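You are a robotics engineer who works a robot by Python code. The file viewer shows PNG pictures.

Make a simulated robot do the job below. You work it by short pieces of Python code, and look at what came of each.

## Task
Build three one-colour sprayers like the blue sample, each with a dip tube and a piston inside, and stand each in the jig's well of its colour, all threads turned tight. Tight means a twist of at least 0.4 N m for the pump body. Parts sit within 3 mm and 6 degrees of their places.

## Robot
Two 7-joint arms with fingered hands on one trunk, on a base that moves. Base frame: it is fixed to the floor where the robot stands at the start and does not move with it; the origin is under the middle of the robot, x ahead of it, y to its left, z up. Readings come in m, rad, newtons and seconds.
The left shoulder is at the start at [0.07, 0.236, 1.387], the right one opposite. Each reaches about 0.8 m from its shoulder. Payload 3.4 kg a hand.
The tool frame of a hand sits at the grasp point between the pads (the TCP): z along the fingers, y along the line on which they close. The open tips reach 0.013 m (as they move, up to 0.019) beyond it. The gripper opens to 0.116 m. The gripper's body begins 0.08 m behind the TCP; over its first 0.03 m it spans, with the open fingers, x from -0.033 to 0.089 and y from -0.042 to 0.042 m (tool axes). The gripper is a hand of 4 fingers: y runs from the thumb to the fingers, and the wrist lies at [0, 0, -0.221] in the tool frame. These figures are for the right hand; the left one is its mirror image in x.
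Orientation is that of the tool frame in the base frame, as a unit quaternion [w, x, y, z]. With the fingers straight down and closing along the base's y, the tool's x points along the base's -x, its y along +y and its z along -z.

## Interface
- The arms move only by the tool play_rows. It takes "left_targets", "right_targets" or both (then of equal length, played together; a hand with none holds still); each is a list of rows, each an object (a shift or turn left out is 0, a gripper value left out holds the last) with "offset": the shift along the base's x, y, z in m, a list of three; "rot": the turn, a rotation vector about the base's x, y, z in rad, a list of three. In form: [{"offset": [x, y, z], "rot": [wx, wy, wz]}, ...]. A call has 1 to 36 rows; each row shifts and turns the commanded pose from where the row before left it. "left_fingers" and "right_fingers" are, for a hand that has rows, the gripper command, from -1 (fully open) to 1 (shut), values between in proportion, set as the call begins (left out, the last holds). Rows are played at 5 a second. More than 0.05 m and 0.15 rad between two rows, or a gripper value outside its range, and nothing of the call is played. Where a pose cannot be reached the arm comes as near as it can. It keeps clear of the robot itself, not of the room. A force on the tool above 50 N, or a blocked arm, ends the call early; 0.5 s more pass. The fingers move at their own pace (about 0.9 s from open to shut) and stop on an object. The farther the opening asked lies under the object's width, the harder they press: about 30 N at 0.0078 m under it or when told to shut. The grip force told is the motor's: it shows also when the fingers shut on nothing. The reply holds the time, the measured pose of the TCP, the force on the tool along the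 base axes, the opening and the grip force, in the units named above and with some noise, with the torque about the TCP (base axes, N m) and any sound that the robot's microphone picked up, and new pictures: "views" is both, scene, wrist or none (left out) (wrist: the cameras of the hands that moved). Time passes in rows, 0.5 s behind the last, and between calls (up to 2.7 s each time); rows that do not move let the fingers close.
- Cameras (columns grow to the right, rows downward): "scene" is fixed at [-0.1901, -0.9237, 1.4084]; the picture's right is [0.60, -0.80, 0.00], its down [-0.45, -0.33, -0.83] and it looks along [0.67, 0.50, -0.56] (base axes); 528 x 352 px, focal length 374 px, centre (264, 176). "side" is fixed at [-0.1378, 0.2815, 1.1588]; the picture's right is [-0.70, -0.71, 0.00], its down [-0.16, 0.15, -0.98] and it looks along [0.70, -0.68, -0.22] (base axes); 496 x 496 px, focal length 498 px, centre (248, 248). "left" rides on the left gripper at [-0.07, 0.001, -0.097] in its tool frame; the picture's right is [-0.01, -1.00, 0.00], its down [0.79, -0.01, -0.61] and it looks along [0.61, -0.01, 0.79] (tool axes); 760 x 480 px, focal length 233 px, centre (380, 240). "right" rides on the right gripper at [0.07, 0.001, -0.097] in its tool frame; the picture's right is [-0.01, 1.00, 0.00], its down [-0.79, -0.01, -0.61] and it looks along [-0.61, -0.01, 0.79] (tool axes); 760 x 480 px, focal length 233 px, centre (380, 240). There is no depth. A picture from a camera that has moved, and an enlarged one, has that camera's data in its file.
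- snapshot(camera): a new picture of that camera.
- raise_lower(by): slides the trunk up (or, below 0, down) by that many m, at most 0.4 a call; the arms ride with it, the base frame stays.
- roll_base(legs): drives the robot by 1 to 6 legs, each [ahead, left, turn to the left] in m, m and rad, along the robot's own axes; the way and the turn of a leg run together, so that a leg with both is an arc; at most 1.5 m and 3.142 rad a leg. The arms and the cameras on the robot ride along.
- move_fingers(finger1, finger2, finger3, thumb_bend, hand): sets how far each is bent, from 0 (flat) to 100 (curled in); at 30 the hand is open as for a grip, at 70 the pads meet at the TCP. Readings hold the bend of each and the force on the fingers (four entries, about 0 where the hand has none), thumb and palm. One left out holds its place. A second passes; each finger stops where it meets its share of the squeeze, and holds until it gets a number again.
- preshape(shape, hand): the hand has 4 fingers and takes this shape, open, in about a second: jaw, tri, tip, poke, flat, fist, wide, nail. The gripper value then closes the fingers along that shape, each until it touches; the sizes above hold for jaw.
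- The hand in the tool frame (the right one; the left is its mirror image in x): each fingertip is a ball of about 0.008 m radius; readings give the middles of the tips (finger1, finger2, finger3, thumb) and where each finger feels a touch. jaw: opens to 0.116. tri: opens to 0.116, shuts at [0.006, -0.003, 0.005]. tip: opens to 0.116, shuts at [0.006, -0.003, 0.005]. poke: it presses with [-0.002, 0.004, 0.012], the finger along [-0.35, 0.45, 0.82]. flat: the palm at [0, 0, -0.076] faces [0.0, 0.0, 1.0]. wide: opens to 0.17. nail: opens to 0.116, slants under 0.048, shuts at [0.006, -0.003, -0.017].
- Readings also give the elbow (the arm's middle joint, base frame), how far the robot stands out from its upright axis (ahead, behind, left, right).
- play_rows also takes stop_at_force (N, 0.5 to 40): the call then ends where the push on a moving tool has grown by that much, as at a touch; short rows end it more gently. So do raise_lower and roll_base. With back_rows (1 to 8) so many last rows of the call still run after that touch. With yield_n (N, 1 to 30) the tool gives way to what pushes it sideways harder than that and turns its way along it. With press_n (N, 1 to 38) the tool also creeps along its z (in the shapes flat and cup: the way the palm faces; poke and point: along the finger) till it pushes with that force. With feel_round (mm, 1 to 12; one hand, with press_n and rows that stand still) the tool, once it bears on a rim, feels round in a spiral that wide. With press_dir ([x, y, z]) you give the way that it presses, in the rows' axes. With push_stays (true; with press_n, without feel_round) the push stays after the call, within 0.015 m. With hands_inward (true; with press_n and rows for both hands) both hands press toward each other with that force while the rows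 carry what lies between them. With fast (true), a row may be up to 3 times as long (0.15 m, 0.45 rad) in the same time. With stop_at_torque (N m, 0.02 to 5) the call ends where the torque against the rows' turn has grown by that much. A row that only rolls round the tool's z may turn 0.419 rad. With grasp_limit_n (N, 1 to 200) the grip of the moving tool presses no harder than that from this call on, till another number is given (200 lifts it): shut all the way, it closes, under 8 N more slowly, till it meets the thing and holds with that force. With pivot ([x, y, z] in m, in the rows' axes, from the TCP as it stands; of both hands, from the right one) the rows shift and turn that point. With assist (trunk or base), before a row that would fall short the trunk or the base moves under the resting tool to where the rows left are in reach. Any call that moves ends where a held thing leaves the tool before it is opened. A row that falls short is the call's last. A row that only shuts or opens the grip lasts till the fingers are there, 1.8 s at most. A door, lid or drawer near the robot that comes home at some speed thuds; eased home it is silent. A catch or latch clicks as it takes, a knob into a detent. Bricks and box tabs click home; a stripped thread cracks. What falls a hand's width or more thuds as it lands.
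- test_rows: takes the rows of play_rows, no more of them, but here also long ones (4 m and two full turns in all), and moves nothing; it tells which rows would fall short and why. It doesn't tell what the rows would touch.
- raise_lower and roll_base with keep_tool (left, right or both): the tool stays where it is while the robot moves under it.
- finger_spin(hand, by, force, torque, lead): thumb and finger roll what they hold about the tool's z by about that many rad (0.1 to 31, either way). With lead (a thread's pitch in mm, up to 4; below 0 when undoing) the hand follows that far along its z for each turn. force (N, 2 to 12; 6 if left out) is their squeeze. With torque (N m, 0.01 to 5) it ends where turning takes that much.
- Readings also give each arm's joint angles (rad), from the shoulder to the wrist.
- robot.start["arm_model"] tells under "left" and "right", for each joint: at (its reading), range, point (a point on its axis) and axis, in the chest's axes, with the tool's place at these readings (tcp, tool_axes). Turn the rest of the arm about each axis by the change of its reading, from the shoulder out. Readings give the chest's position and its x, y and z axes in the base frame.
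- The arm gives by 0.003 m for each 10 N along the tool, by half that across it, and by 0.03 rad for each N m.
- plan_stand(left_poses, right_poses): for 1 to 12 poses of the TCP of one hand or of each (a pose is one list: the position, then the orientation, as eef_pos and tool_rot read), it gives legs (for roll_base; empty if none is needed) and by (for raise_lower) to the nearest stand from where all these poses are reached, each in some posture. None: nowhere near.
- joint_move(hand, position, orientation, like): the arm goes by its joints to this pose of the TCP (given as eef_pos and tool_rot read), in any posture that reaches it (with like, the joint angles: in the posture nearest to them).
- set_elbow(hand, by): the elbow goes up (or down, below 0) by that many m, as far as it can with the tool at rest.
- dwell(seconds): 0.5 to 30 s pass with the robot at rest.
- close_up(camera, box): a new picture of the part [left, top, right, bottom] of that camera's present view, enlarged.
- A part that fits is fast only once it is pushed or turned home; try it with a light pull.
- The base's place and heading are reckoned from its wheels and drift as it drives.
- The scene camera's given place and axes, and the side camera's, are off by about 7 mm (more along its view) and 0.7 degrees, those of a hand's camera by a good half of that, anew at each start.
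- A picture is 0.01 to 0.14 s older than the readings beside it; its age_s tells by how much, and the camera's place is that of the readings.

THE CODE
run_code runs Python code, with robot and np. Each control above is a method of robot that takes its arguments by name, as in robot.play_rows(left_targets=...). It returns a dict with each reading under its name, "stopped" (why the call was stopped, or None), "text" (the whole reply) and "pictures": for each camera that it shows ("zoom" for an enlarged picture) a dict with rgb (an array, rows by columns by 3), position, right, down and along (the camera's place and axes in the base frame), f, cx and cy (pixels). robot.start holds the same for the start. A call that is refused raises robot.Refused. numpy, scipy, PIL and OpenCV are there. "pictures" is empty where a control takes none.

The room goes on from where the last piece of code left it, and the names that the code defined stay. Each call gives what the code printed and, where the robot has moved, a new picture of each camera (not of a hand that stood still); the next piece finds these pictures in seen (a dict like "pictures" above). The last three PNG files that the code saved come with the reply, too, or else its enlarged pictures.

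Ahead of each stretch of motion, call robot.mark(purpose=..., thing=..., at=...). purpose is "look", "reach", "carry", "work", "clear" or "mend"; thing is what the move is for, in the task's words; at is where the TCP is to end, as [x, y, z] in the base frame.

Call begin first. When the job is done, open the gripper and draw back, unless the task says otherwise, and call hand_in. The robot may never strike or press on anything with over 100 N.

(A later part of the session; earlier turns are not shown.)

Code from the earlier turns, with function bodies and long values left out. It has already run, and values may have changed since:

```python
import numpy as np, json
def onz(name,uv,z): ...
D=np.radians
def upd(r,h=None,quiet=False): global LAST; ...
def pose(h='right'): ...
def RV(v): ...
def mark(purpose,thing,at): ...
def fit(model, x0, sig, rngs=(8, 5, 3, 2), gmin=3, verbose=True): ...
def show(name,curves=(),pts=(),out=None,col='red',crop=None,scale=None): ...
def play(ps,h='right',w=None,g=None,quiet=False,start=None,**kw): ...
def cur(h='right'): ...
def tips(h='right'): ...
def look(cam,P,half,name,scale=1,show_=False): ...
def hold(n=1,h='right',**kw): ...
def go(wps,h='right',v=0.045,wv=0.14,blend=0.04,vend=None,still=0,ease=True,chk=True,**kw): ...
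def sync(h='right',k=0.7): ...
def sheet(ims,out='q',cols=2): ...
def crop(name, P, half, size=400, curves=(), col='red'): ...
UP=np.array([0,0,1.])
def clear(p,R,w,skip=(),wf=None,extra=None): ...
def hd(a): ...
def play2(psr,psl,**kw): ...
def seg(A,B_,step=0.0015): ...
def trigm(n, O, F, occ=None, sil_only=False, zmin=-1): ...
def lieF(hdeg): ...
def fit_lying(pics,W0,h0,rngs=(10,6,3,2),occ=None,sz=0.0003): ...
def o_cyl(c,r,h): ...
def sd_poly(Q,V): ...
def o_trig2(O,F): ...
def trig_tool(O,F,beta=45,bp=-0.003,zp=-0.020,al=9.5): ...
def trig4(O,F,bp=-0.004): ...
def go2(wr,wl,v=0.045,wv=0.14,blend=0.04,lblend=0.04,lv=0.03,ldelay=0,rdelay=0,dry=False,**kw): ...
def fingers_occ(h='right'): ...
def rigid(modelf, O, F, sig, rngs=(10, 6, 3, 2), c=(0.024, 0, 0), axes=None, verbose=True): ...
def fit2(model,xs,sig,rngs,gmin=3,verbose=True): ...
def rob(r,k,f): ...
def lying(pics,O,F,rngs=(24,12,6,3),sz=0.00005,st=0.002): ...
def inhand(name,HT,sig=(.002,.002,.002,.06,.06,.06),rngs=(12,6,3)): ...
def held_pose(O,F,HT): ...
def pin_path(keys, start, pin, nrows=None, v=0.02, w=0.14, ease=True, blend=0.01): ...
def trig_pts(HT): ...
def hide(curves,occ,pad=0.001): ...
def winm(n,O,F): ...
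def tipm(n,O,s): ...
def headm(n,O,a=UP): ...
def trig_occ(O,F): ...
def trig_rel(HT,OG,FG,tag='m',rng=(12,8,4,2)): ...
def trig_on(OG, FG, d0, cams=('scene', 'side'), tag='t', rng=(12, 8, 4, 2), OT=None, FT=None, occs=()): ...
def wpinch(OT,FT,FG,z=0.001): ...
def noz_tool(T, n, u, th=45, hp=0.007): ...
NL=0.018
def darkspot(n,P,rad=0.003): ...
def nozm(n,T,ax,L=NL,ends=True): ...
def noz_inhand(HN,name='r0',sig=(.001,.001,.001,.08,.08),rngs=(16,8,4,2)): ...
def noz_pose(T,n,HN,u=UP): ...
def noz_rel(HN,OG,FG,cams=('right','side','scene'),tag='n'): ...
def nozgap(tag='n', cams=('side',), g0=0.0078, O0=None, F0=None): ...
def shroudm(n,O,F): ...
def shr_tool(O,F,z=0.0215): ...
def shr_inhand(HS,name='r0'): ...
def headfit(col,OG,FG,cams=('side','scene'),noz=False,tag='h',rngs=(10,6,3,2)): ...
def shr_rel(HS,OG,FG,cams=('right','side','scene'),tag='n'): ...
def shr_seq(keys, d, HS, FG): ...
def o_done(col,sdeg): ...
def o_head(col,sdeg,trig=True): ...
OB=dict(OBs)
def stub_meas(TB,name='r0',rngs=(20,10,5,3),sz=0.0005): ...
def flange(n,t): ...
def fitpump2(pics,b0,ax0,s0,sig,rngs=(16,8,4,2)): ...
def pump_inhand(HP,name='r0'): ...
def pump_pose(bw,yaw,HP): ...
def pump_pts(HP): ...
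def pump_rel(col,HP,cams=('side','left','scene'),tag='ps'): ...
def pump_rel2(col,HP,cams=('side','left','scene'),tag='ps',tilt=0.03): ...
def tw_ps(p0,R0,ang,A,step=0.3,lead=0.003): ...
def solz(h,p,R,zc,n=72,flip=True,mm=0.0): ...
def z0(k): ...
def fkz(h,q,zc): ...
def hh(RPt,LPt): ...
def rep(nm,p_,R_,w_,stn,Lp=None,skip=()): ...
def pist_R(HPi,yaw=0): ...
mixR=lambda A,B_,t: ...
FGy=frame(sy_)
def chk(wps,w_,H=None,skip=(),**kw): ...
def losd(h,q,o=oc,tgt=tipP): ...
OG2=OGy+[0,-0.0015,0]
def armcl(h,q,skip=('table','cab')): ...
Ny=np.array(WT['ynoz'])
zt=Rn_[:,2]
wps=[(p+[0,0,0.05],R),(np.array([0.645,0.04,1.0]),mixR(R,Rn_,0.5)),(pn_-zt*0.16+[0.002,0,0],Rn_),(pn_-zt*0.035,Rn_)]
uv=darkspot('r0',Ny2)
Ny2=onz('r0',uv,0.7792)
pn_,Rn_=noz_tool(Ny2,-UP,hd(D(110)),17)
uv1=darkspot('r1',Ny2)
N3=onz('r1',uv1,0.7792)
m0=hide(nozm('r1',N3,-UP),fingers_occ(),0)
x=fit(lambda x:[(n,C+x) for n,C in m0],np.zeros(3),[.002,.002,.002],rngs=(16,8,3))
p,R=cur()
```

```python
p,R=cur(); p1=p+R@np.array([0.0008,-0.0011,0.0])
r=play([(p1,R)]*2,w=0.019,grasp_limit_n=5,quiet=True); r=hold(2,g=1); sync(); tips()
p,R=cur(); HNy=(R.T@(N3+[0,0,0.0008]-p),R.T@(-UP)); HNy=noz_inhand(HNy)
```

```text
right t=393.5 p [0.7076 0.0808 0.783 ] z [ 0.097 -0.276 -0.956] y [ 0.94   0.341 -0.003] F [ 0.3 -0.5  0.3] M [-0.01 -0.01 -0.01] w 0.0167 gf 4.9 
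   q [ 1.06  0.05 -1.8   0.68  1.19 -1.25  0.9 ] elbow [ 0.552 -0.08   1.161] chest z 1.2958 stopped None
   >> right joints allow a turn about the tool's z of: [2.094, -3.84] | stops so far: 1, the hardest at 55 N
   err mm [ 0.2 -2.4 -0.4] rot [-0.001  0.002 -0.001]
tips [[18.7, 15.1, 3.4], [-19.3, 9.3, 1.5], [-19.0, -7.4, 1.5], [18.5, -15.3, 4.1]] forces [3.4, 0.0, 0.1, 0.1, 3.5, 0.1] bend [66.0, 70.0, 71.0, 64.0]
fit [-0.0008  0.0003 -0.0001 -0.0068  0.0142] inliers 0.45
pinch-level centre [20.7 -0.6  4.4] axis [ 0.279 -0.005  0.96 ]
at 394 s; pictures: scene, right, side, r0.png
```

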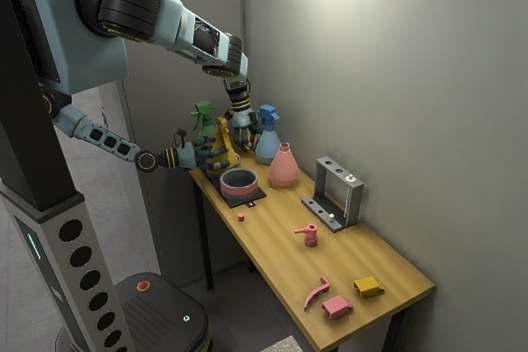

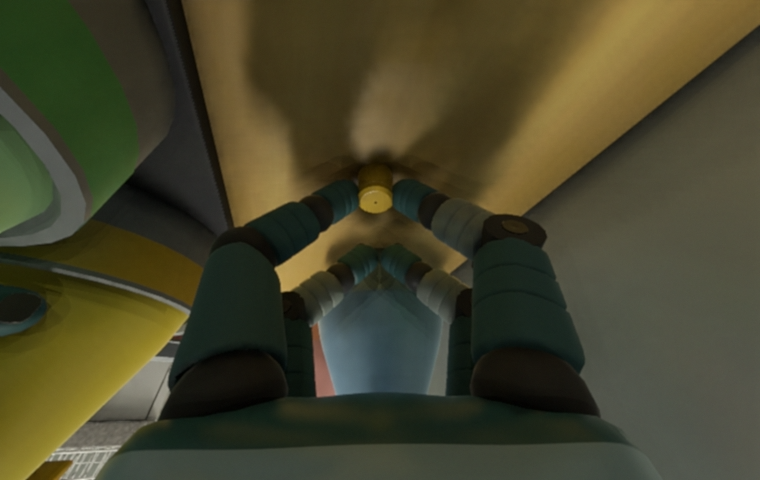

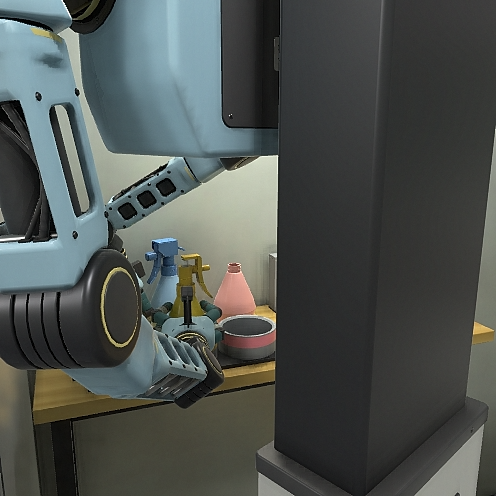

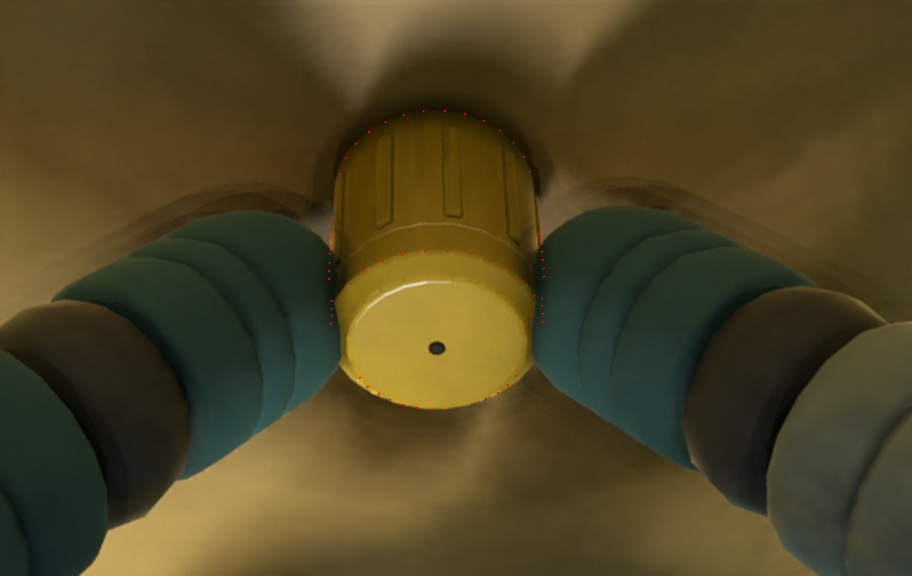

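```python
OB.pop('ynoz',None)
OGy,FGy=headfit('y',OG2,FGy); s_=FGy[:,0]
pm_,Rm_=noz_pose(OGy+s_*(0.044+0.007+NL),-s_,HNy); print(pm_,Rm_[:,2],NL)
p,R=cur()
wps=[(p-zt*0.03,R),(p-zt*0.16+[0.002,0,0],R),(np.array([0.648,0.03,1.0]),mixR(R,Rm_,0.3)),(np.array([0.605,-0.10,0.965]),mixR(R,Rm_,0.85)),(pm_+s_*0.022,Rm_),(pm_,Rm_)]
Hn=[[*(HNy[0]+HNy[1]*l),0.0085] for l in (0.003,0.009,0.015)]
ps=chk(wps,0.016,Hn,skip=('table',),v=0.04,blend=[0.01,0.05,0.06,0.04,0.01,0])
print([(round(1000*min(clear(a,b,0.016,skip=('table',)).values())),min(clear(a,b,0.016,skip=('table',)).items(),key=lambda x:x[1])[0]) for a,b in ps])
```

```text
fit [-1.2  0.2  0.2] [ 0.2 -0.1 -0.3] [] inliers 0.77
head rel well [ -0.4  -0.5 161.3] axis [-0.002 -0.003  1.   ] spout -85.0
[ 0.5772 -0.06    0.9101] [-0.0791  0.9578 -0.2764] 0.018
18 hand {'sample': 12, 'ybot': 14, 'gbot': 26, 'wells': 25} held {'ybot': 2} left 19
[0.27, 0.36, 0.44, 0.51, 0.62, 0.61, 0.67, 0.54, 0.44, 0.39, 0.38, 0.4, 0.46, 0.55, 0.67, 0.79, 0.8, 0.79]
every row is in reach
[(12, 'sample'), (24, 'sample'), (30, 'sample'), (26, 'gbot'), (29, 'gbot'), (32, 'sample'), (33, 'sample'), (45, 'sample'), (47, 'ybot'), (41, 'ybot'), (35, 'ybot'), (39, 'ybot'), (50, 'ybot'), (56, 'ybot'), (46, 'ybot'), (36, 'ybot'), (21, 'ybot'), (14, 'ybot')]
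at 394 s; pictures: scene, side, hq.png
```

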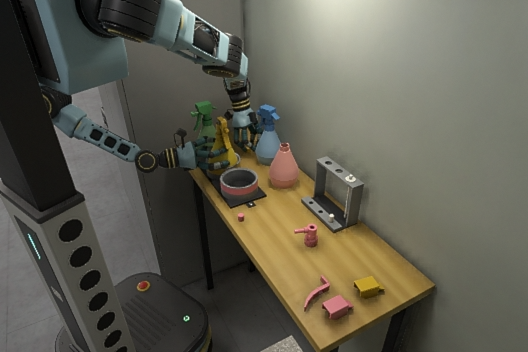

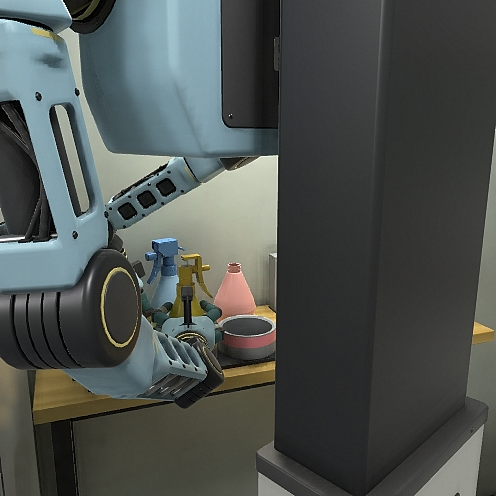

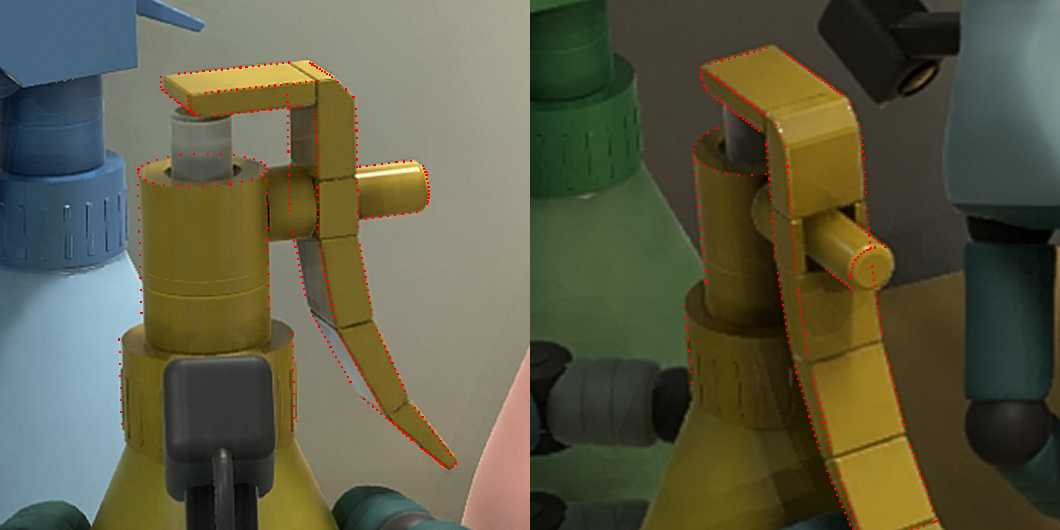

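```python
wps[-1]=(pm_+s_*0.002,Rm_); wps[-2]=(pm_+s_*0.024,Rm_)
mark('carry','yellow nozzle',pm_-s_*0.02)
r=go(wps,v=0.04,blend=[0.01,0.05,0.06,0.04,0.01,0]); sync(); tips()
HNy=noz_inhand(HNy)
d=noz_rel(HNy,OGy,FGy)
```

```text
right t=398.4 p [ 0.5776 -0.0618  0.9093] z [-0.078  0.958 -0.277] y [0.997 0.082 0.001] F [ 0.1 -0.7 -0.3] M [-0.01  0.03  0.06] w 0.0155 gf 5.1 
   q [-0.52  0.66  0.09  1.73  2.06 -1.14 -0.26] elbow [ 0.336 -0.376  1.093] chest z 1.2955 stopped None
   >> right joints allow a turn about the tool's z of: [3.665, -2.793] | stops so far: 1, the hardest at 55 N
   err mm [ 0.2  0.2 -0.8] rot [-0.001 -0.001 -0.   ]
tips [[19.3, 13.1, 4.5], [-19.1, 8.0, 2.6], [-18.8, -7.4, 2.0], [18.5, -15.3, 4.1]] forces [3.7, 0.0, 0.0, 0.0, 3.7, 0.0] bend [67.0, 71.0, 71.0, 64.0]
fit [ 0.      0.002  -0.0013  0.038  -0.0285] inliers 0.62
pinch-level centre [20.1 -0.5  6.7] axis [0.306 0.033 0.951]
right spout [ 0.4 -1.2] nozzle [-0.5  0.1] rel [-0.3 -4. ] [-0.01  1.   -0.  ] [-0.58 -0.01  0.82]
side spout [1.7 0.1] nozzle [-0.6 -1. ] rel [ 4.  -1.7] [ 0.93 -0.36  0.  ] [0.09 0.25 0.96]
scene spout [ 1.4 -1.3] nozzle [-1.  -0.2] rel [ 1.5 -2.9] [ 0.46  0.89 -0.  ] [-0.4   0.21  0.89]
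nozzle mouth - tip (forward,left,up) [ 4.  -0.3 -1.9] res [-0.1  0.2 -0.1  0.2  0.1 -0.5]
at 398 s; pictures: scene, right, left, side, r0.png, q.png
```

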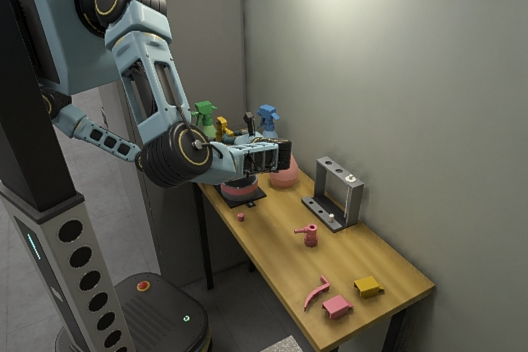

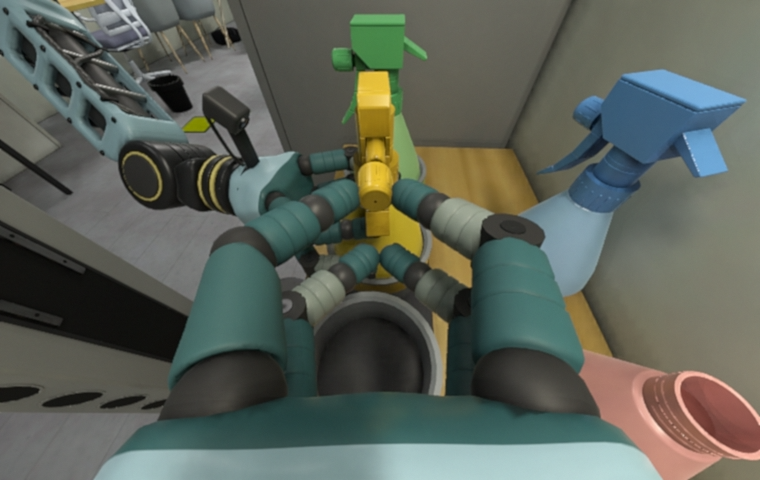

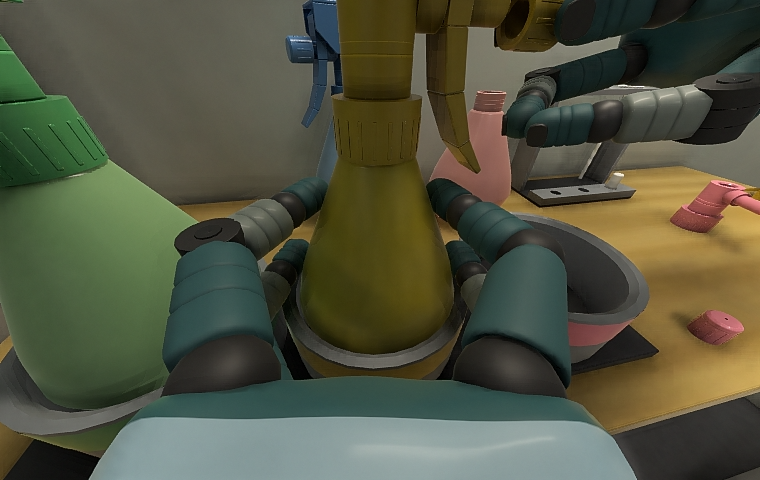

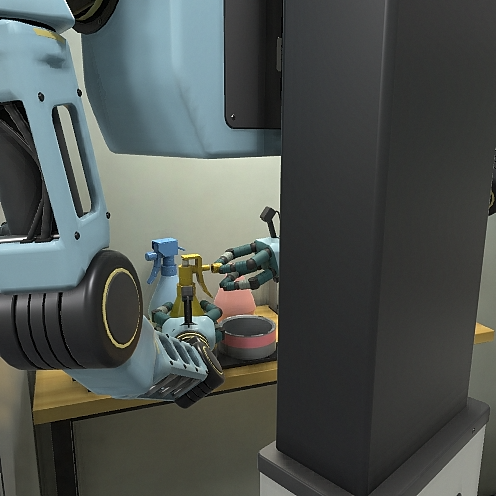

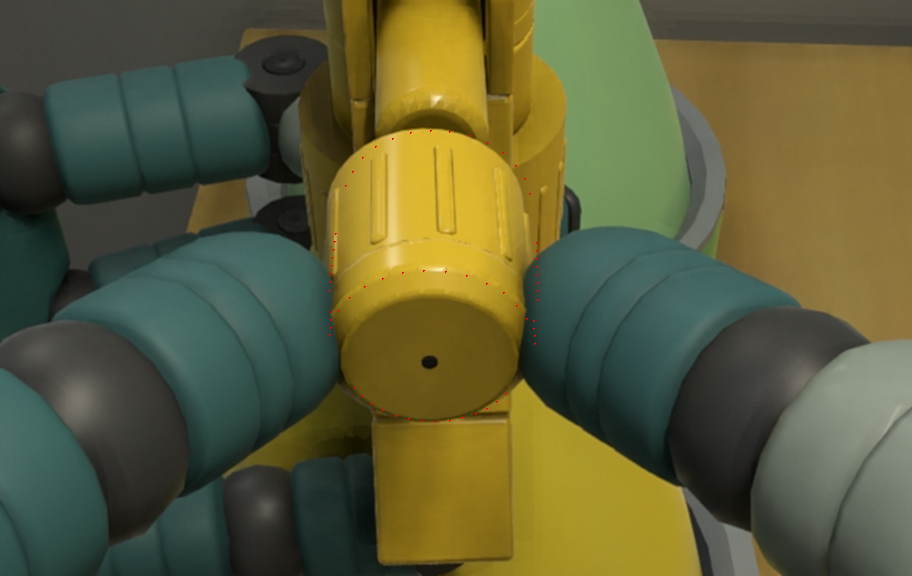

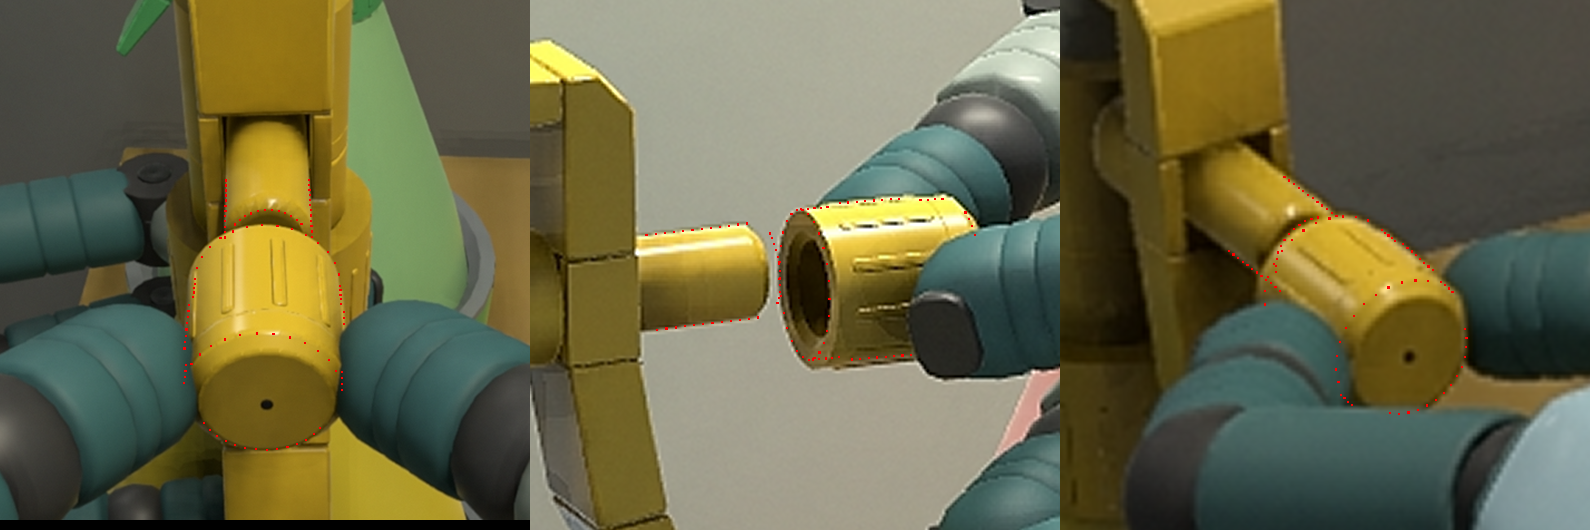

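```python
p,R=cur(); r=play([(p+FGy@[-0.0012,0.0002,0.002],R)]*1); sync()
d=noz_rel(HNy,OGy,FGy)
```

```text
right t=399.2 p [ 0.5767 -0.0602  0.912 ] z [-0.079  0.957 -0.279] y [ 0.997  0.082 -0.001] F [-0.1  0.2  0.3] M [-0.    0.01  0.  ] w 0.0125 gf 4.6 
   q [-0.53  0.66  0.09  1.74  2.06 -1.13 -0.25] elbow [ 0.334 -0.376  1.097] chest z 1.2955 stopped None
   >> right joints allow a turn about the tool's z of: [3.665, -2.793] | stops so far: 1, the hardest at 55 N
   err mm [-0.8  0.4  0.4] rot [-0.003  0.001 -0.001]
right spout [0.4 0.3] nozzle [-0.4  0.3] rel [-0.4 -2.6] [-0.01  1.   -0.  ] [-0.59 -0.    0.8 ]
side spout [4.9 0.5] nozzle [-0.7 -0.8] rel [-0.8  0.1] [ 0.93 -0.36  0.  ] [0.09 0.25 0.96]
scene spout [-0.8  0.6] nozzle [-1.4  0.3] rel [ 2.2 -1.7] [ 0.46  0.89 -0.  ] [-0.4   0.21  0.89]
nozzle mouth - tip (forward,left,up) [ 0.9  1.  -1.4] res [ 1.5  0.9  1.3 -1.  -0.9  0.3]
at 399 s; pictures: scene, left, side, q.png
```

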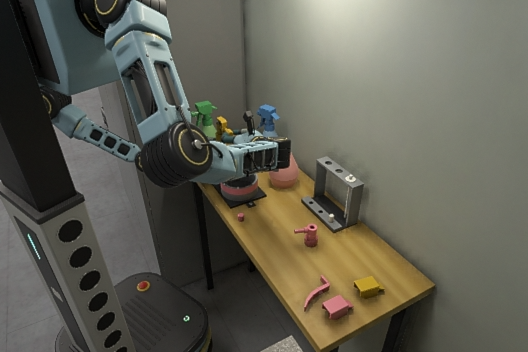

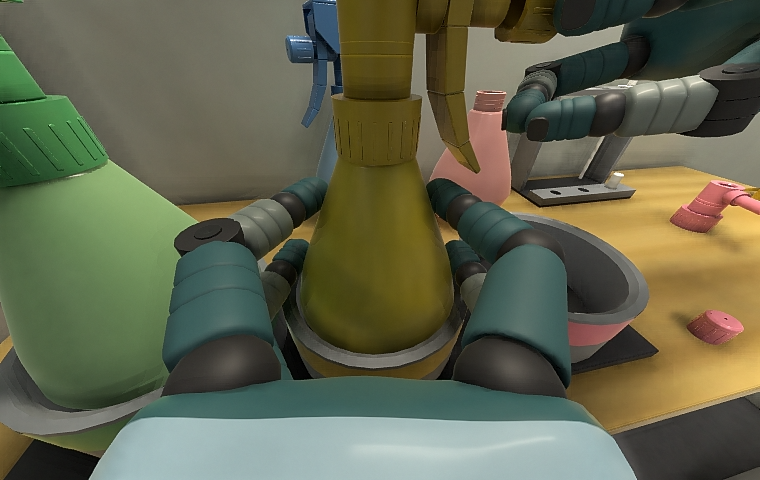

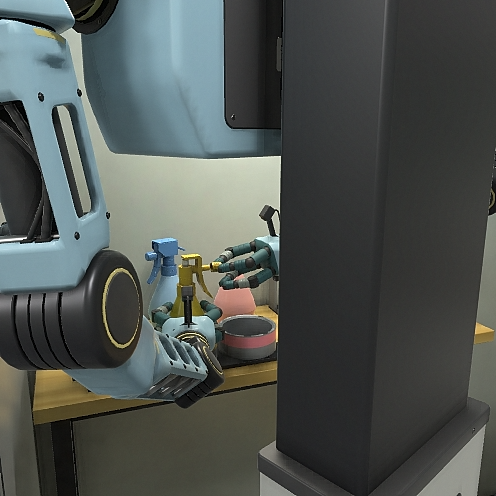

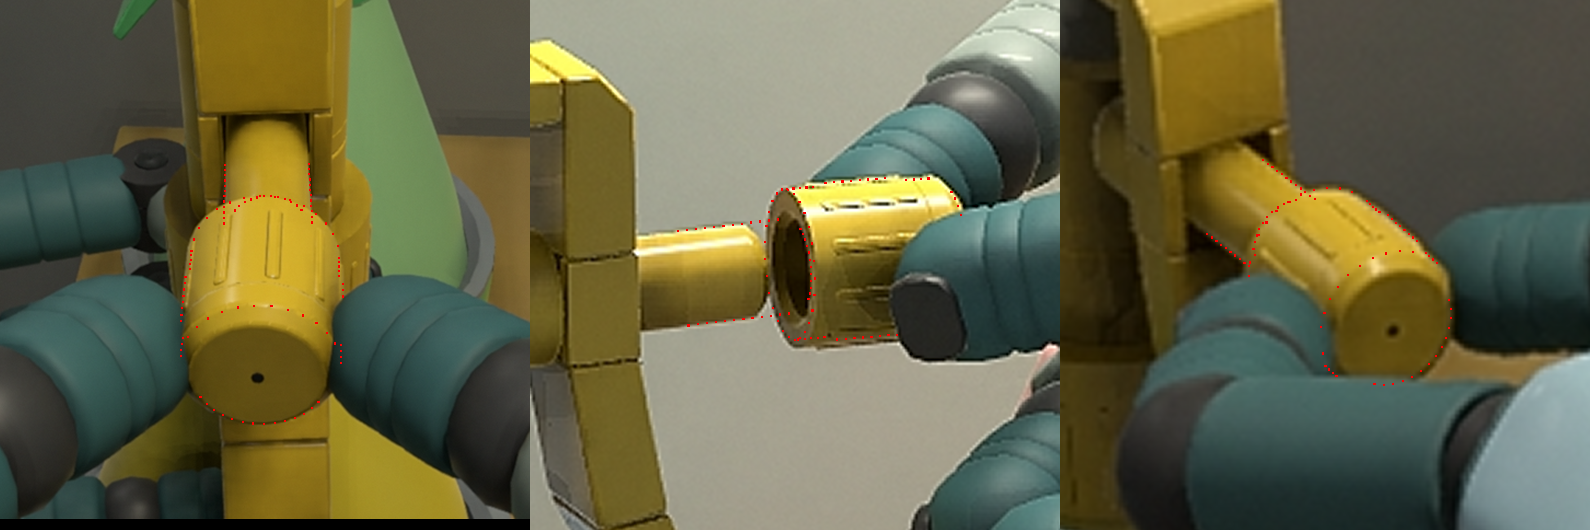

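```python
p,R=cur(); P0n=p+FGy@[0,0.0004,0]+s_*0.002   # = 5 mm before the tip
mark('work','yellow nozzle',P0n-s_*0.018)
r=play([(P0n-s_*dd_,R) for dd_ in (0.005,0.009,0.013)],stop_at_force=4); sync(); tips(); upd(r,'left')
g1,im1=nozgap('n',('side',),0.008,OGy,FGy); look('right',OGy+s_*0.04,0.03,'r0'); sheet([im1,crop('r0',OGy+s_*0.04,0.03,700)],'q',2)
```

```text
right t=400.4 p [ 0.5747 -0.0513  0.9118] z [-0.081  0.957 -0.277] y [ 0.997  0.083 -0.002] F [-0.3 -1.3  0.4] M [ 0.01  0.04 -0.01] w 0.0122 gf 5.6 
   q [-0.52  0.65  0.07  1.75  2.04 -1.11 -0.24] elbow [ 0.334 -0.376  1.094] chest z 1.2956 stopped None
   >> right joints allow a turn about the tool's z of: [3.665, -2.793] | stops so far: 1, the hardest at 55 N
   err mm [-1.8 -1.9 -0.1] rot [-0.     0.001  0.002]
tips [[19.3, 13.1, 4.5], [-19.1, 8.0, 2.6], [-18.8, -7.4, 2.0], [18.8, -15.1, 4.8]] forces [4.8, 0.0, 0.1, 0.0, 3.9, 0.0] bend [67.0, 71.0, 71.0, 65.0]
left t=400.4 p [0.5706 0.0123 0.8446] z [ 0.979 -0.203 -0.001] y [ 0.203  0.979 -0.   ] F [0.1 1.  3.8] M [-0.06 -0.03  0.01] w 0.0551 gf 3.6 
   q [-0.11 -0.05 -0.97  1.06  0.57  0.66  0.98] elbow [0.154 0.206 1.024] chest z 1.2956 stopped None
   >> right joints allow a turn about the tool's z of: [3.665, -2.793] | stops so far: 1, the hardest at 55 N
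gap trigger-nozzle 11.3 mm head moved [-0.6  0.2 -0. ] pitch 0.2
at 400 s; pictures: scene, right, left, side, q.png
```

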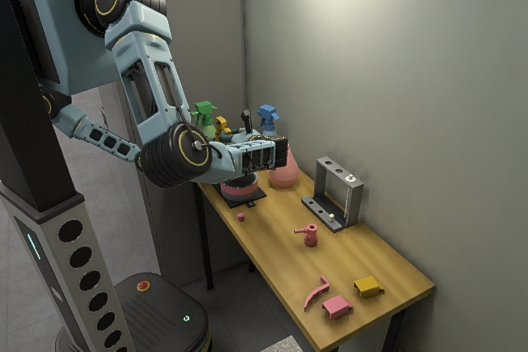

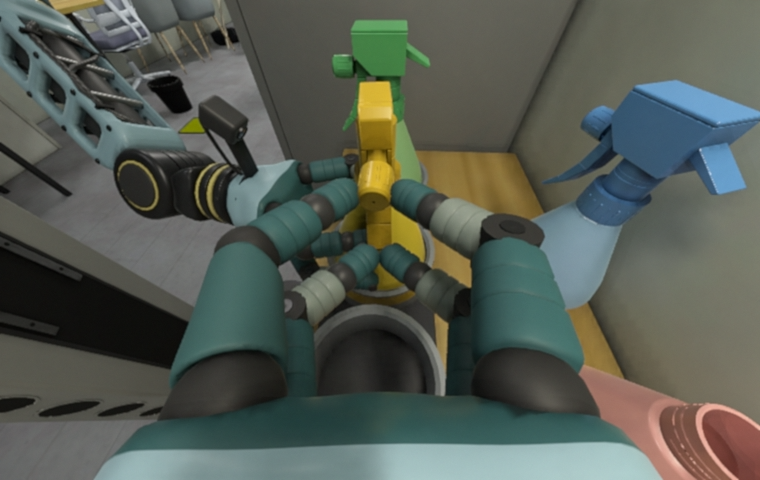

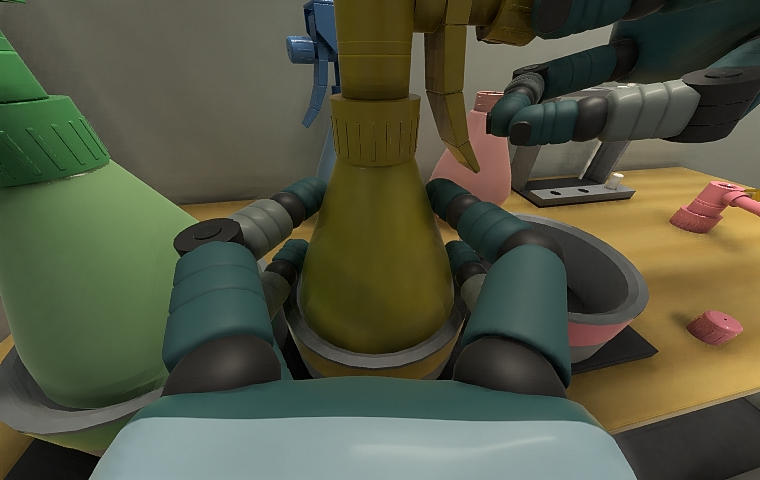

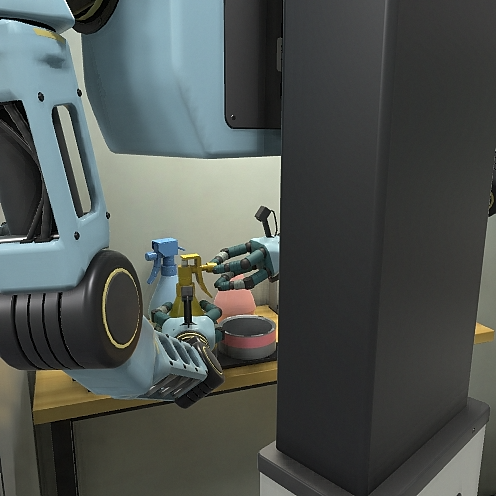

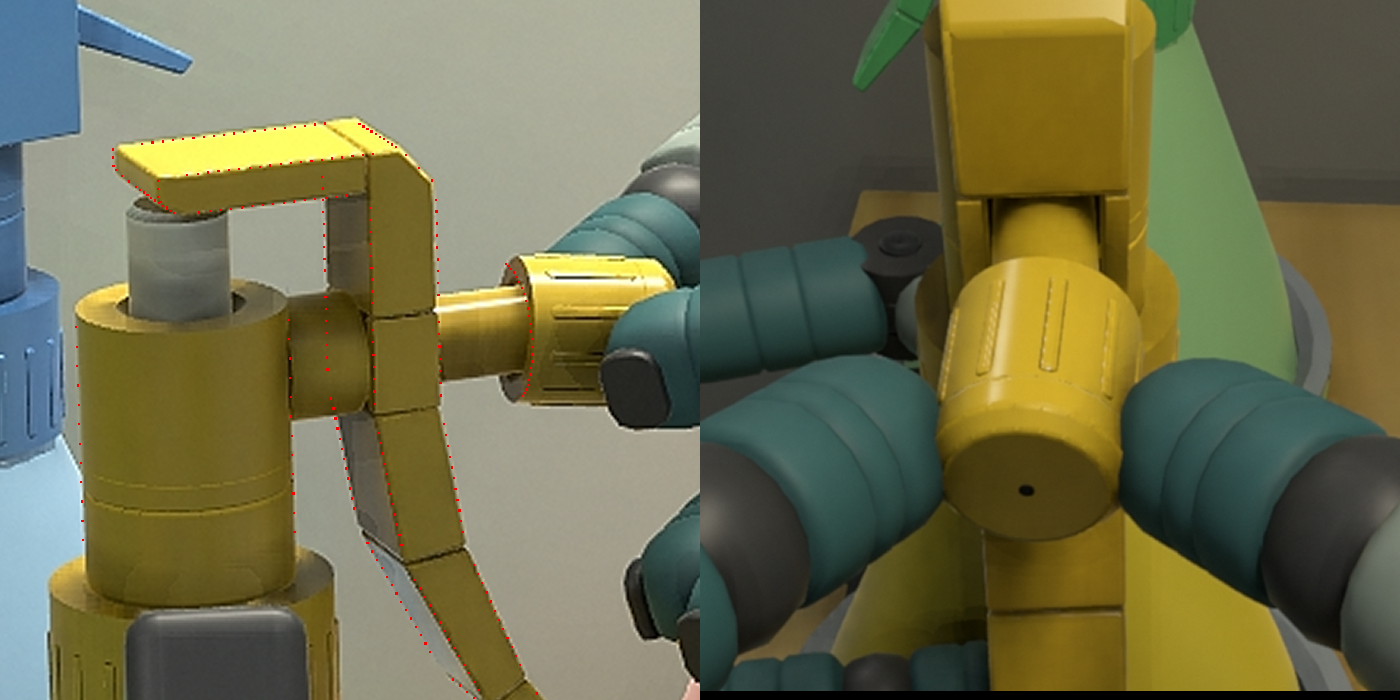

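```python
p,R=cur()
a=[(p+FGy@[-0.001,0.0014,0],R),(p+FGy@[-0.003,0.0018,0],R),(p+FGy@[-0.005,0.0018,0],R)]
r=play(a,stop_at_force=5); sync(); tips()
g1,im1=nozgap('n',('side',),0.007,OGy,FGy); look('right',OGy+s_*0.04,0.03,'r0'); sheet([im1,crop('r0',OGy+s_*0.04,0.03,700)],'q',2)
```

```text
right t=401.6 p [ 0.5759 -0.0452  0.912 ] z [-0.08   0.958 -0.276] y [ 0.997  0.083 -0.001] F [-0.  -3.6 -0.1] M [ 0.07 -0.01  0.01] w 0.0132 gf 5.1 
   q [-0.5   0.65  0.06  1.75  2.04 -1.11 -0.22] elbow [ 0.337 -0.373  1.092] chest z 1.2956 stopped None
   >> right joints allow a turn about the tool's z of: [3.665, -2.793] | stops so far: 1, the hardest at 55 N
   err mm [-0.7  0.4  0.2] rot [0.001 0.    0.   ]
tips [[19.3, 13.1, 4.5], [-19.1, 8.0, 2.6], [-18.8, -7.4, 2.0], [18.6, -15.6, 4.3]] forces [4.7, 0.0, 0.0, 0.0, 5.1, 0.0] bend [67.0, 71.0, 71.0, 65.0]
gap trigger-nozzle 9.8 mm head moved [-3.2  1.2  0.5] pitch 1.1
at 402 s; pictures: scene, right, left, side, q.png
```

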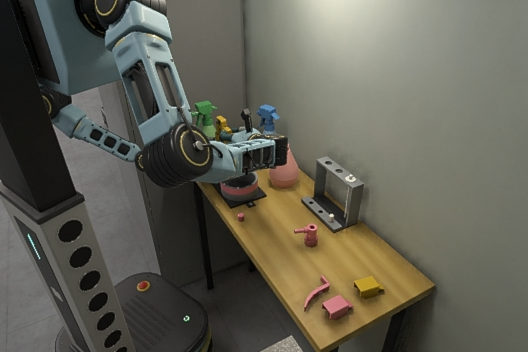

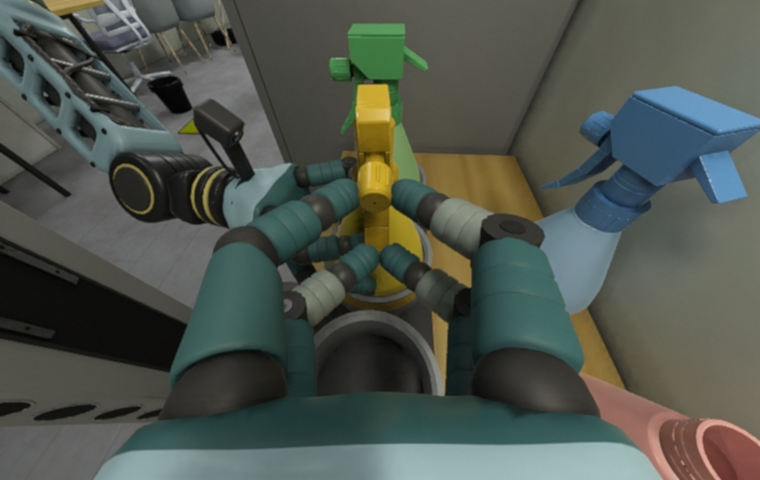

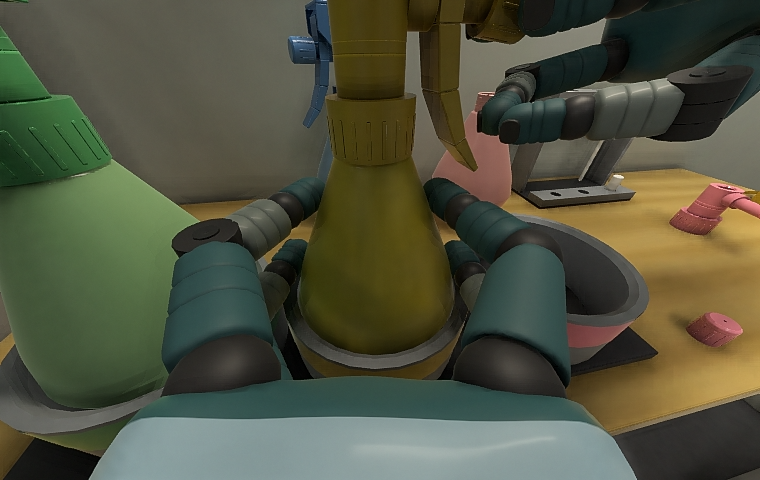

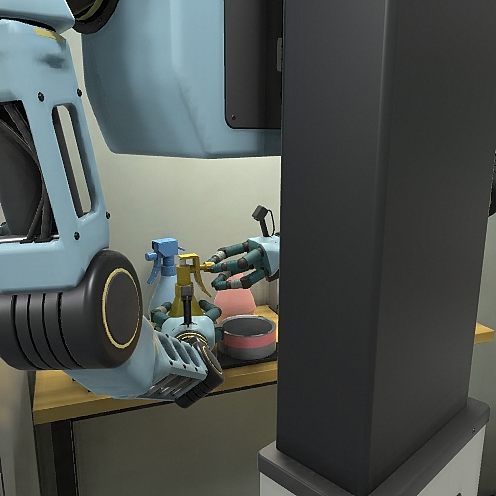

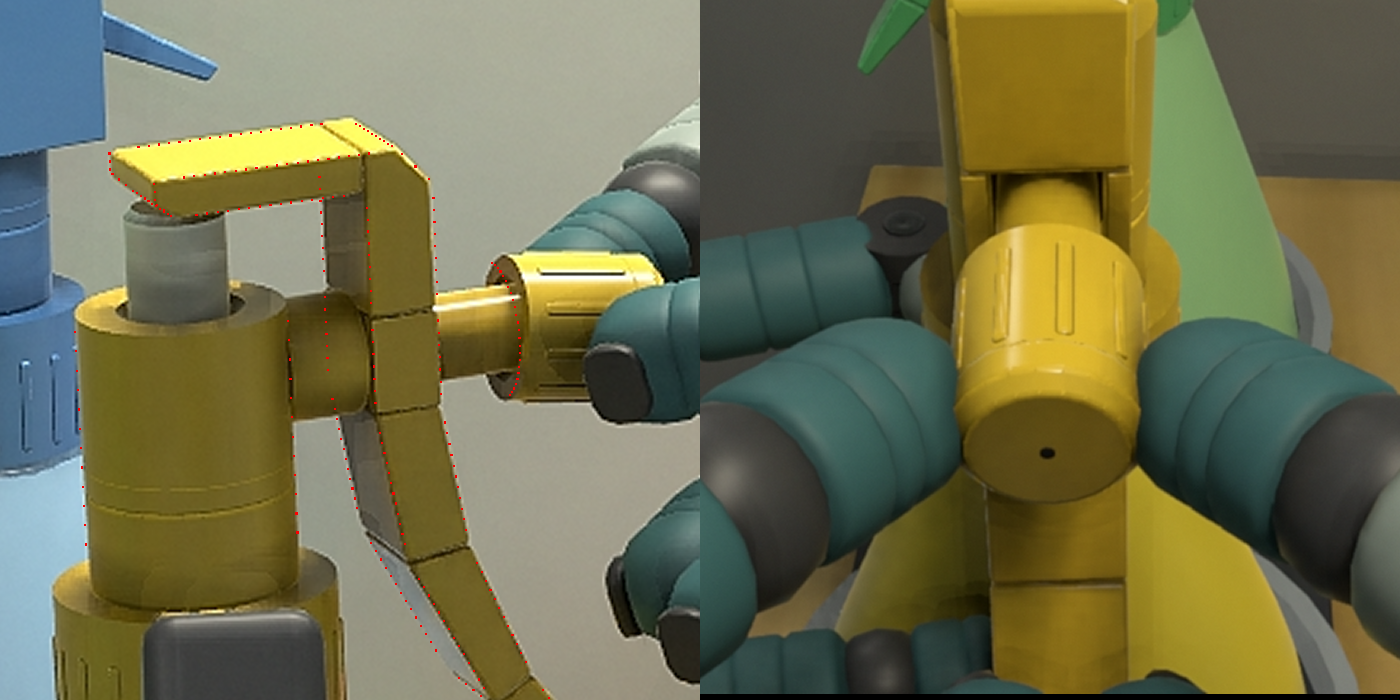

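```python
r=play2([cur()],[cur('left')],grasp_limit_n=13,right_fingers=1,left_fingers=1); sync(); sync('left'); tips(); tips('left')
p,R=cur(); print('so far',(P0n-p)@s_)
a=[(p+FGy@[-dd_,0,0.1*dd_],R) for dd_ in (0.003,0.006,0.009,0.012)]
r=play(a,stop_at_force=12); sync(); tips(); upd(r,'left')
g1,im1=nozgap('n',('side',),0.006,OGy-s_*0.006,RV(FGy[:,1]*D(-2))@FGy); look('right',OGy+s_*0.033,0.03,'r0'); sheet([im1,crop('r0',OGy+s_*0.033,0.03,700)],'q',2)
```

```text
right t=402.4 p [ 0.5758 -0.045   0.9119] z [-0.08   0.958 -0.276] y [ 0.997  0.083 -0.001] F [-0.4 -2.6 -0.4] M [ 0.07 -0.01 -0.01] w 0.0132 gf 13.0 
   q [-0.5   0.65  0.06  1.75  2.04 -1.11 -0.23] elbow [ 0.337 -0.373  1.092] chest z 1.2956 stopped None
   >> left joints allow a turn about the tool's z of: [1.222, -2.269] | right joints allow a turn about the tool's z of: [3.665, -2.793] | stops so far: 1, the hardest at 55 N
left t=402.4 p [0.5704 0.0132 0.8453] z [ 0.98  -0.199 -0.001] y [ 0.199  0.98  -0.002] F [0.5 4.1 3.9] M [-0.13  0.06  0.02] w 0.053 gf 13.1 
   q [-0.11 -0.05 -0.96  1.06  0.57  0.66  0.98] elbow [0.154 0.206 1.024] chest z 1.2956 stopped None
   >> left joints allow a turn about the tool's z of: [1.222, -2.269] | right joints allow a turn about the tool's z of: [3.665, -2.793] | stops so far: 1, the hardest at 55 N
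tips [[19.2, 11.9, 4.5], [-18.9, 6.1, 1.3], [-19.5, -4.7, 1.3], [18.7, -13.7, 3.7]] forces [12.1, 0.0, 0.0, 0.0, 12.7, 0.0] bend [67.0, 72.0, 72.0, 65.0]
tips [[-18.6, 29.9, 3.9], [19.0, 43.6, 4.3], [19.3, -44.8, 4.7], [-19.3, -28.7, 4.1]] forces [11.4, 12.1, 10.4, 0.0, 10.7, 0.0] bend [55.0, 45.0, 45.0, 55.0]
so far 0.017302512012557256
right t=403.8 p [ 0.5767 -0.0374  0.9154] z [-0.073  0.959 -0.275] y [0.997 0.076 0.001] F [  2.2 -10.    0.5] M [ 0.16 -0.04 -0.02] w 0.0133 gf 13.8 
   q [-0.49  0.64  0.04  1.77  2.02 -1.09 -0.21] elbow [ 0.338 -0.371  1.091] chest z 1.2959 stopped None
   >> right joints allow a turn about the tool's z of: [3.665, -2.793] | stops so far: 1, the hardest at 55 N
   err mm [ 1.9 -4.2  2.3] rot [ 0.002 -0.002 -0.007]
tips [[19.3, 12.8, 2.9], [-18.9, 6.1, 1.3], [-19.5, -4.7, 1.3], [18.7, -13.7, 3.7]] forces [12.9, 0.0, 0.0, 0.0, 12.4, 0.1] bend [68.0, 72.0, 72.0, 65.0]
left t=403.8 p [0.5706 0.0139 0.8457] z [ 0.98  -0.199  0.002] y [ 0.199  0.98  -0.017] F [-0.1  8.5  8. ] M [-0.54  0.07  0.06] w 0.0525 gf 12.8 
   q [-0.11 -0.04 -0.97  1.06  0.58  0.66  0.99] elbow [0.154 0.206 1.024] chest z 1.2959 stopped None
   >> right joints allow a turn about the tool's z of: [3.665, -2.793] | stops so far: 1, the hardest at 55 N
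gap trigger-nozzle 8.5 mm head moved [-2.3  1.1  1.4] pitch 3.1
at 404 s; pictures: scene, right, left, side, q.png
```

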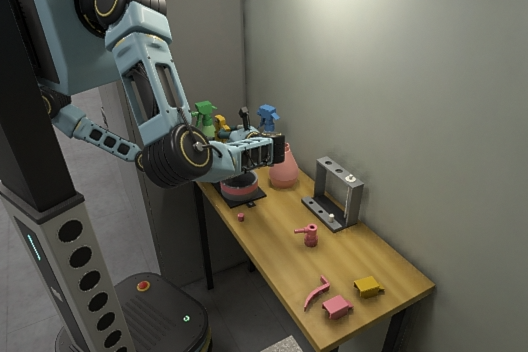

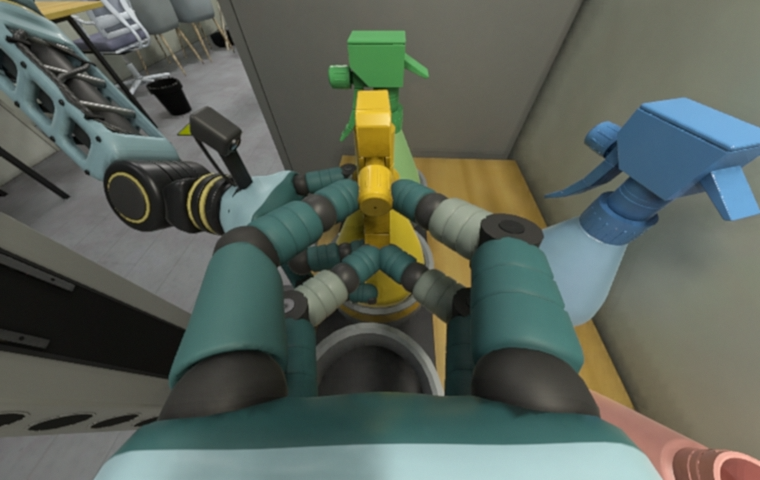

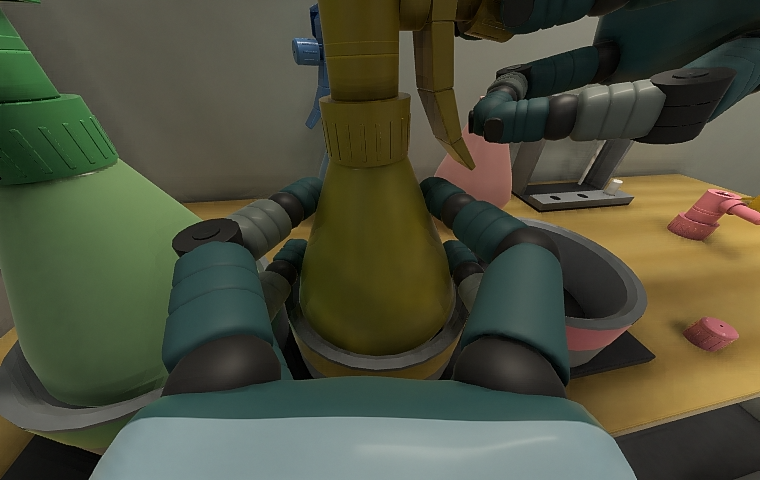

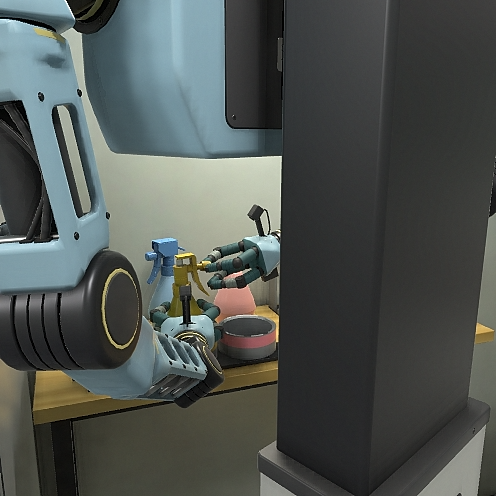

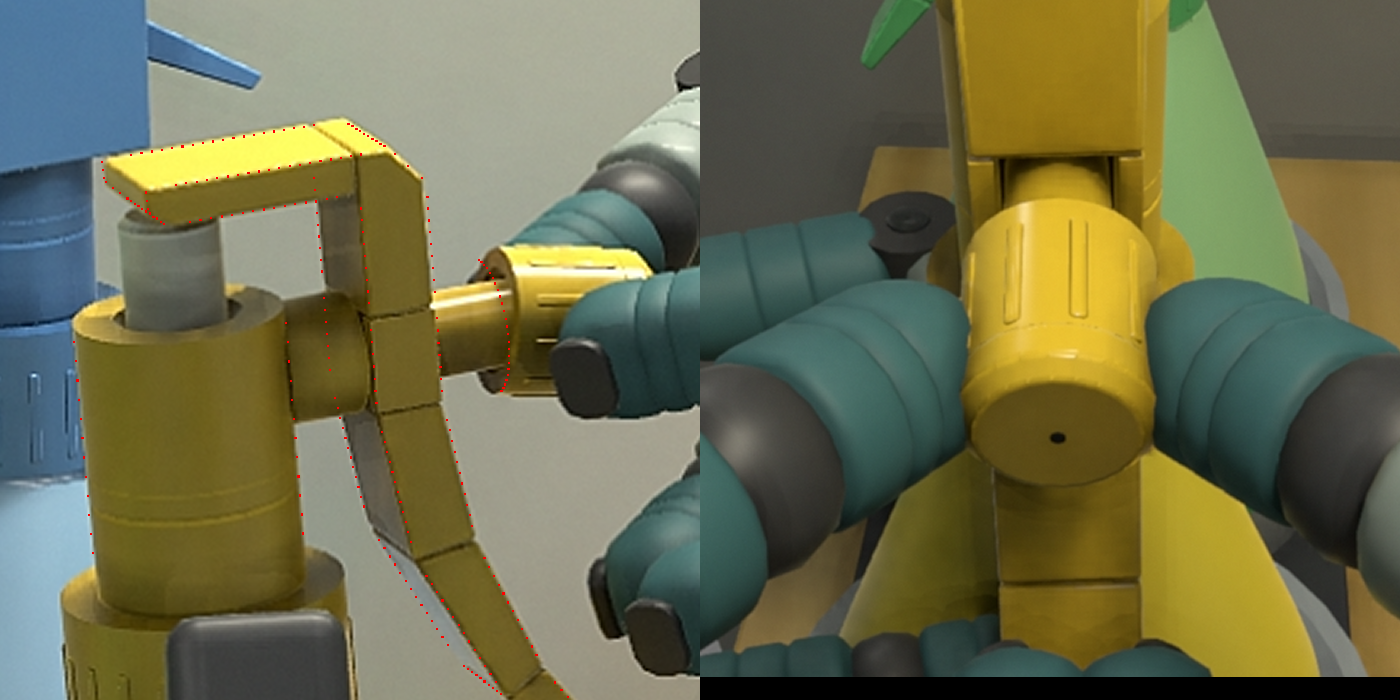

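```python
p,R=cur(); mark('work','yellow nozzle',p)
r=play([(p+FGy@[0.003,-0.0002,0.0005],R),(p+FGy@[0.006,-0.0004,0.0007],R)]); sync(); tips(); upd(r,'left')
g1,im1=nozgap('n',('side',),0.009,OGy-s_*0.004,RV(FGy[:,1]*D(-1.5))@FGy); look('right',OGy+s_*0.033,0.03,'r0'); sheet([im1,crop('r0',OGy+s_*0.033,0.03,700)],'q',2)
```

```text
right t=404.8 p [ 0.576  -0.0397  0.9141] z [-0.075  0.958 -0.277] y [0.997 0.078 0.001] F [ 0.4 -2.8 -1.9] M [ 0.04  0.01 -0.01] w 0.0133 gf 12.7 
   q [-0.5   0.64  0.05  1.77  2.02 -1.09 -0.21] elbow [ 0.338 -0.372  1.09 ] chest z 1.2958 stopped None
   >> right joints allow a turn about the tool's z of: [3.665, -2.793] | stops so far: 1, the hardest at 55 N
   err mm [-0.3  2.4 -1.3] rot [-0.001 -0.001 -0.002]
tips [[19.1, 11.8, 3.7], [-18.9, 6.1, 1.3], [-19.5, -4.7, 1.3], [18.7, -13.7, 3.7]] forces [12.3, 0.0, 0.0, 0.0, 12.5, 0.0] bend [67.0, 72.0, 72.0, 65.0]
left t=404.8 p [0.5705 0.0129 0.8464] z [ 0.98  -0.201  0.002] y [ 0.201  0.979 -0.01 ] F [-0.3  3.2  6.1] M [-0.24  0.    0.02] w 0.053 gf 13.5 
   q [-0.11 -0.05 -0.97  1.06  0.57  0.66  0.98] elbow [0.154 0.206 1.024] chest z 1.2958 stopped None
   >> right joints allow a turn about the tool's z of: [3.665, -2.793] | stops so far: 1, the hardest at 55 N
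gap trigger-nozzle 8.6 mm head moved [-1.   0.6  0.9] pitch 1.9
at 405 s; pictures: scene, right, side, q.png
```

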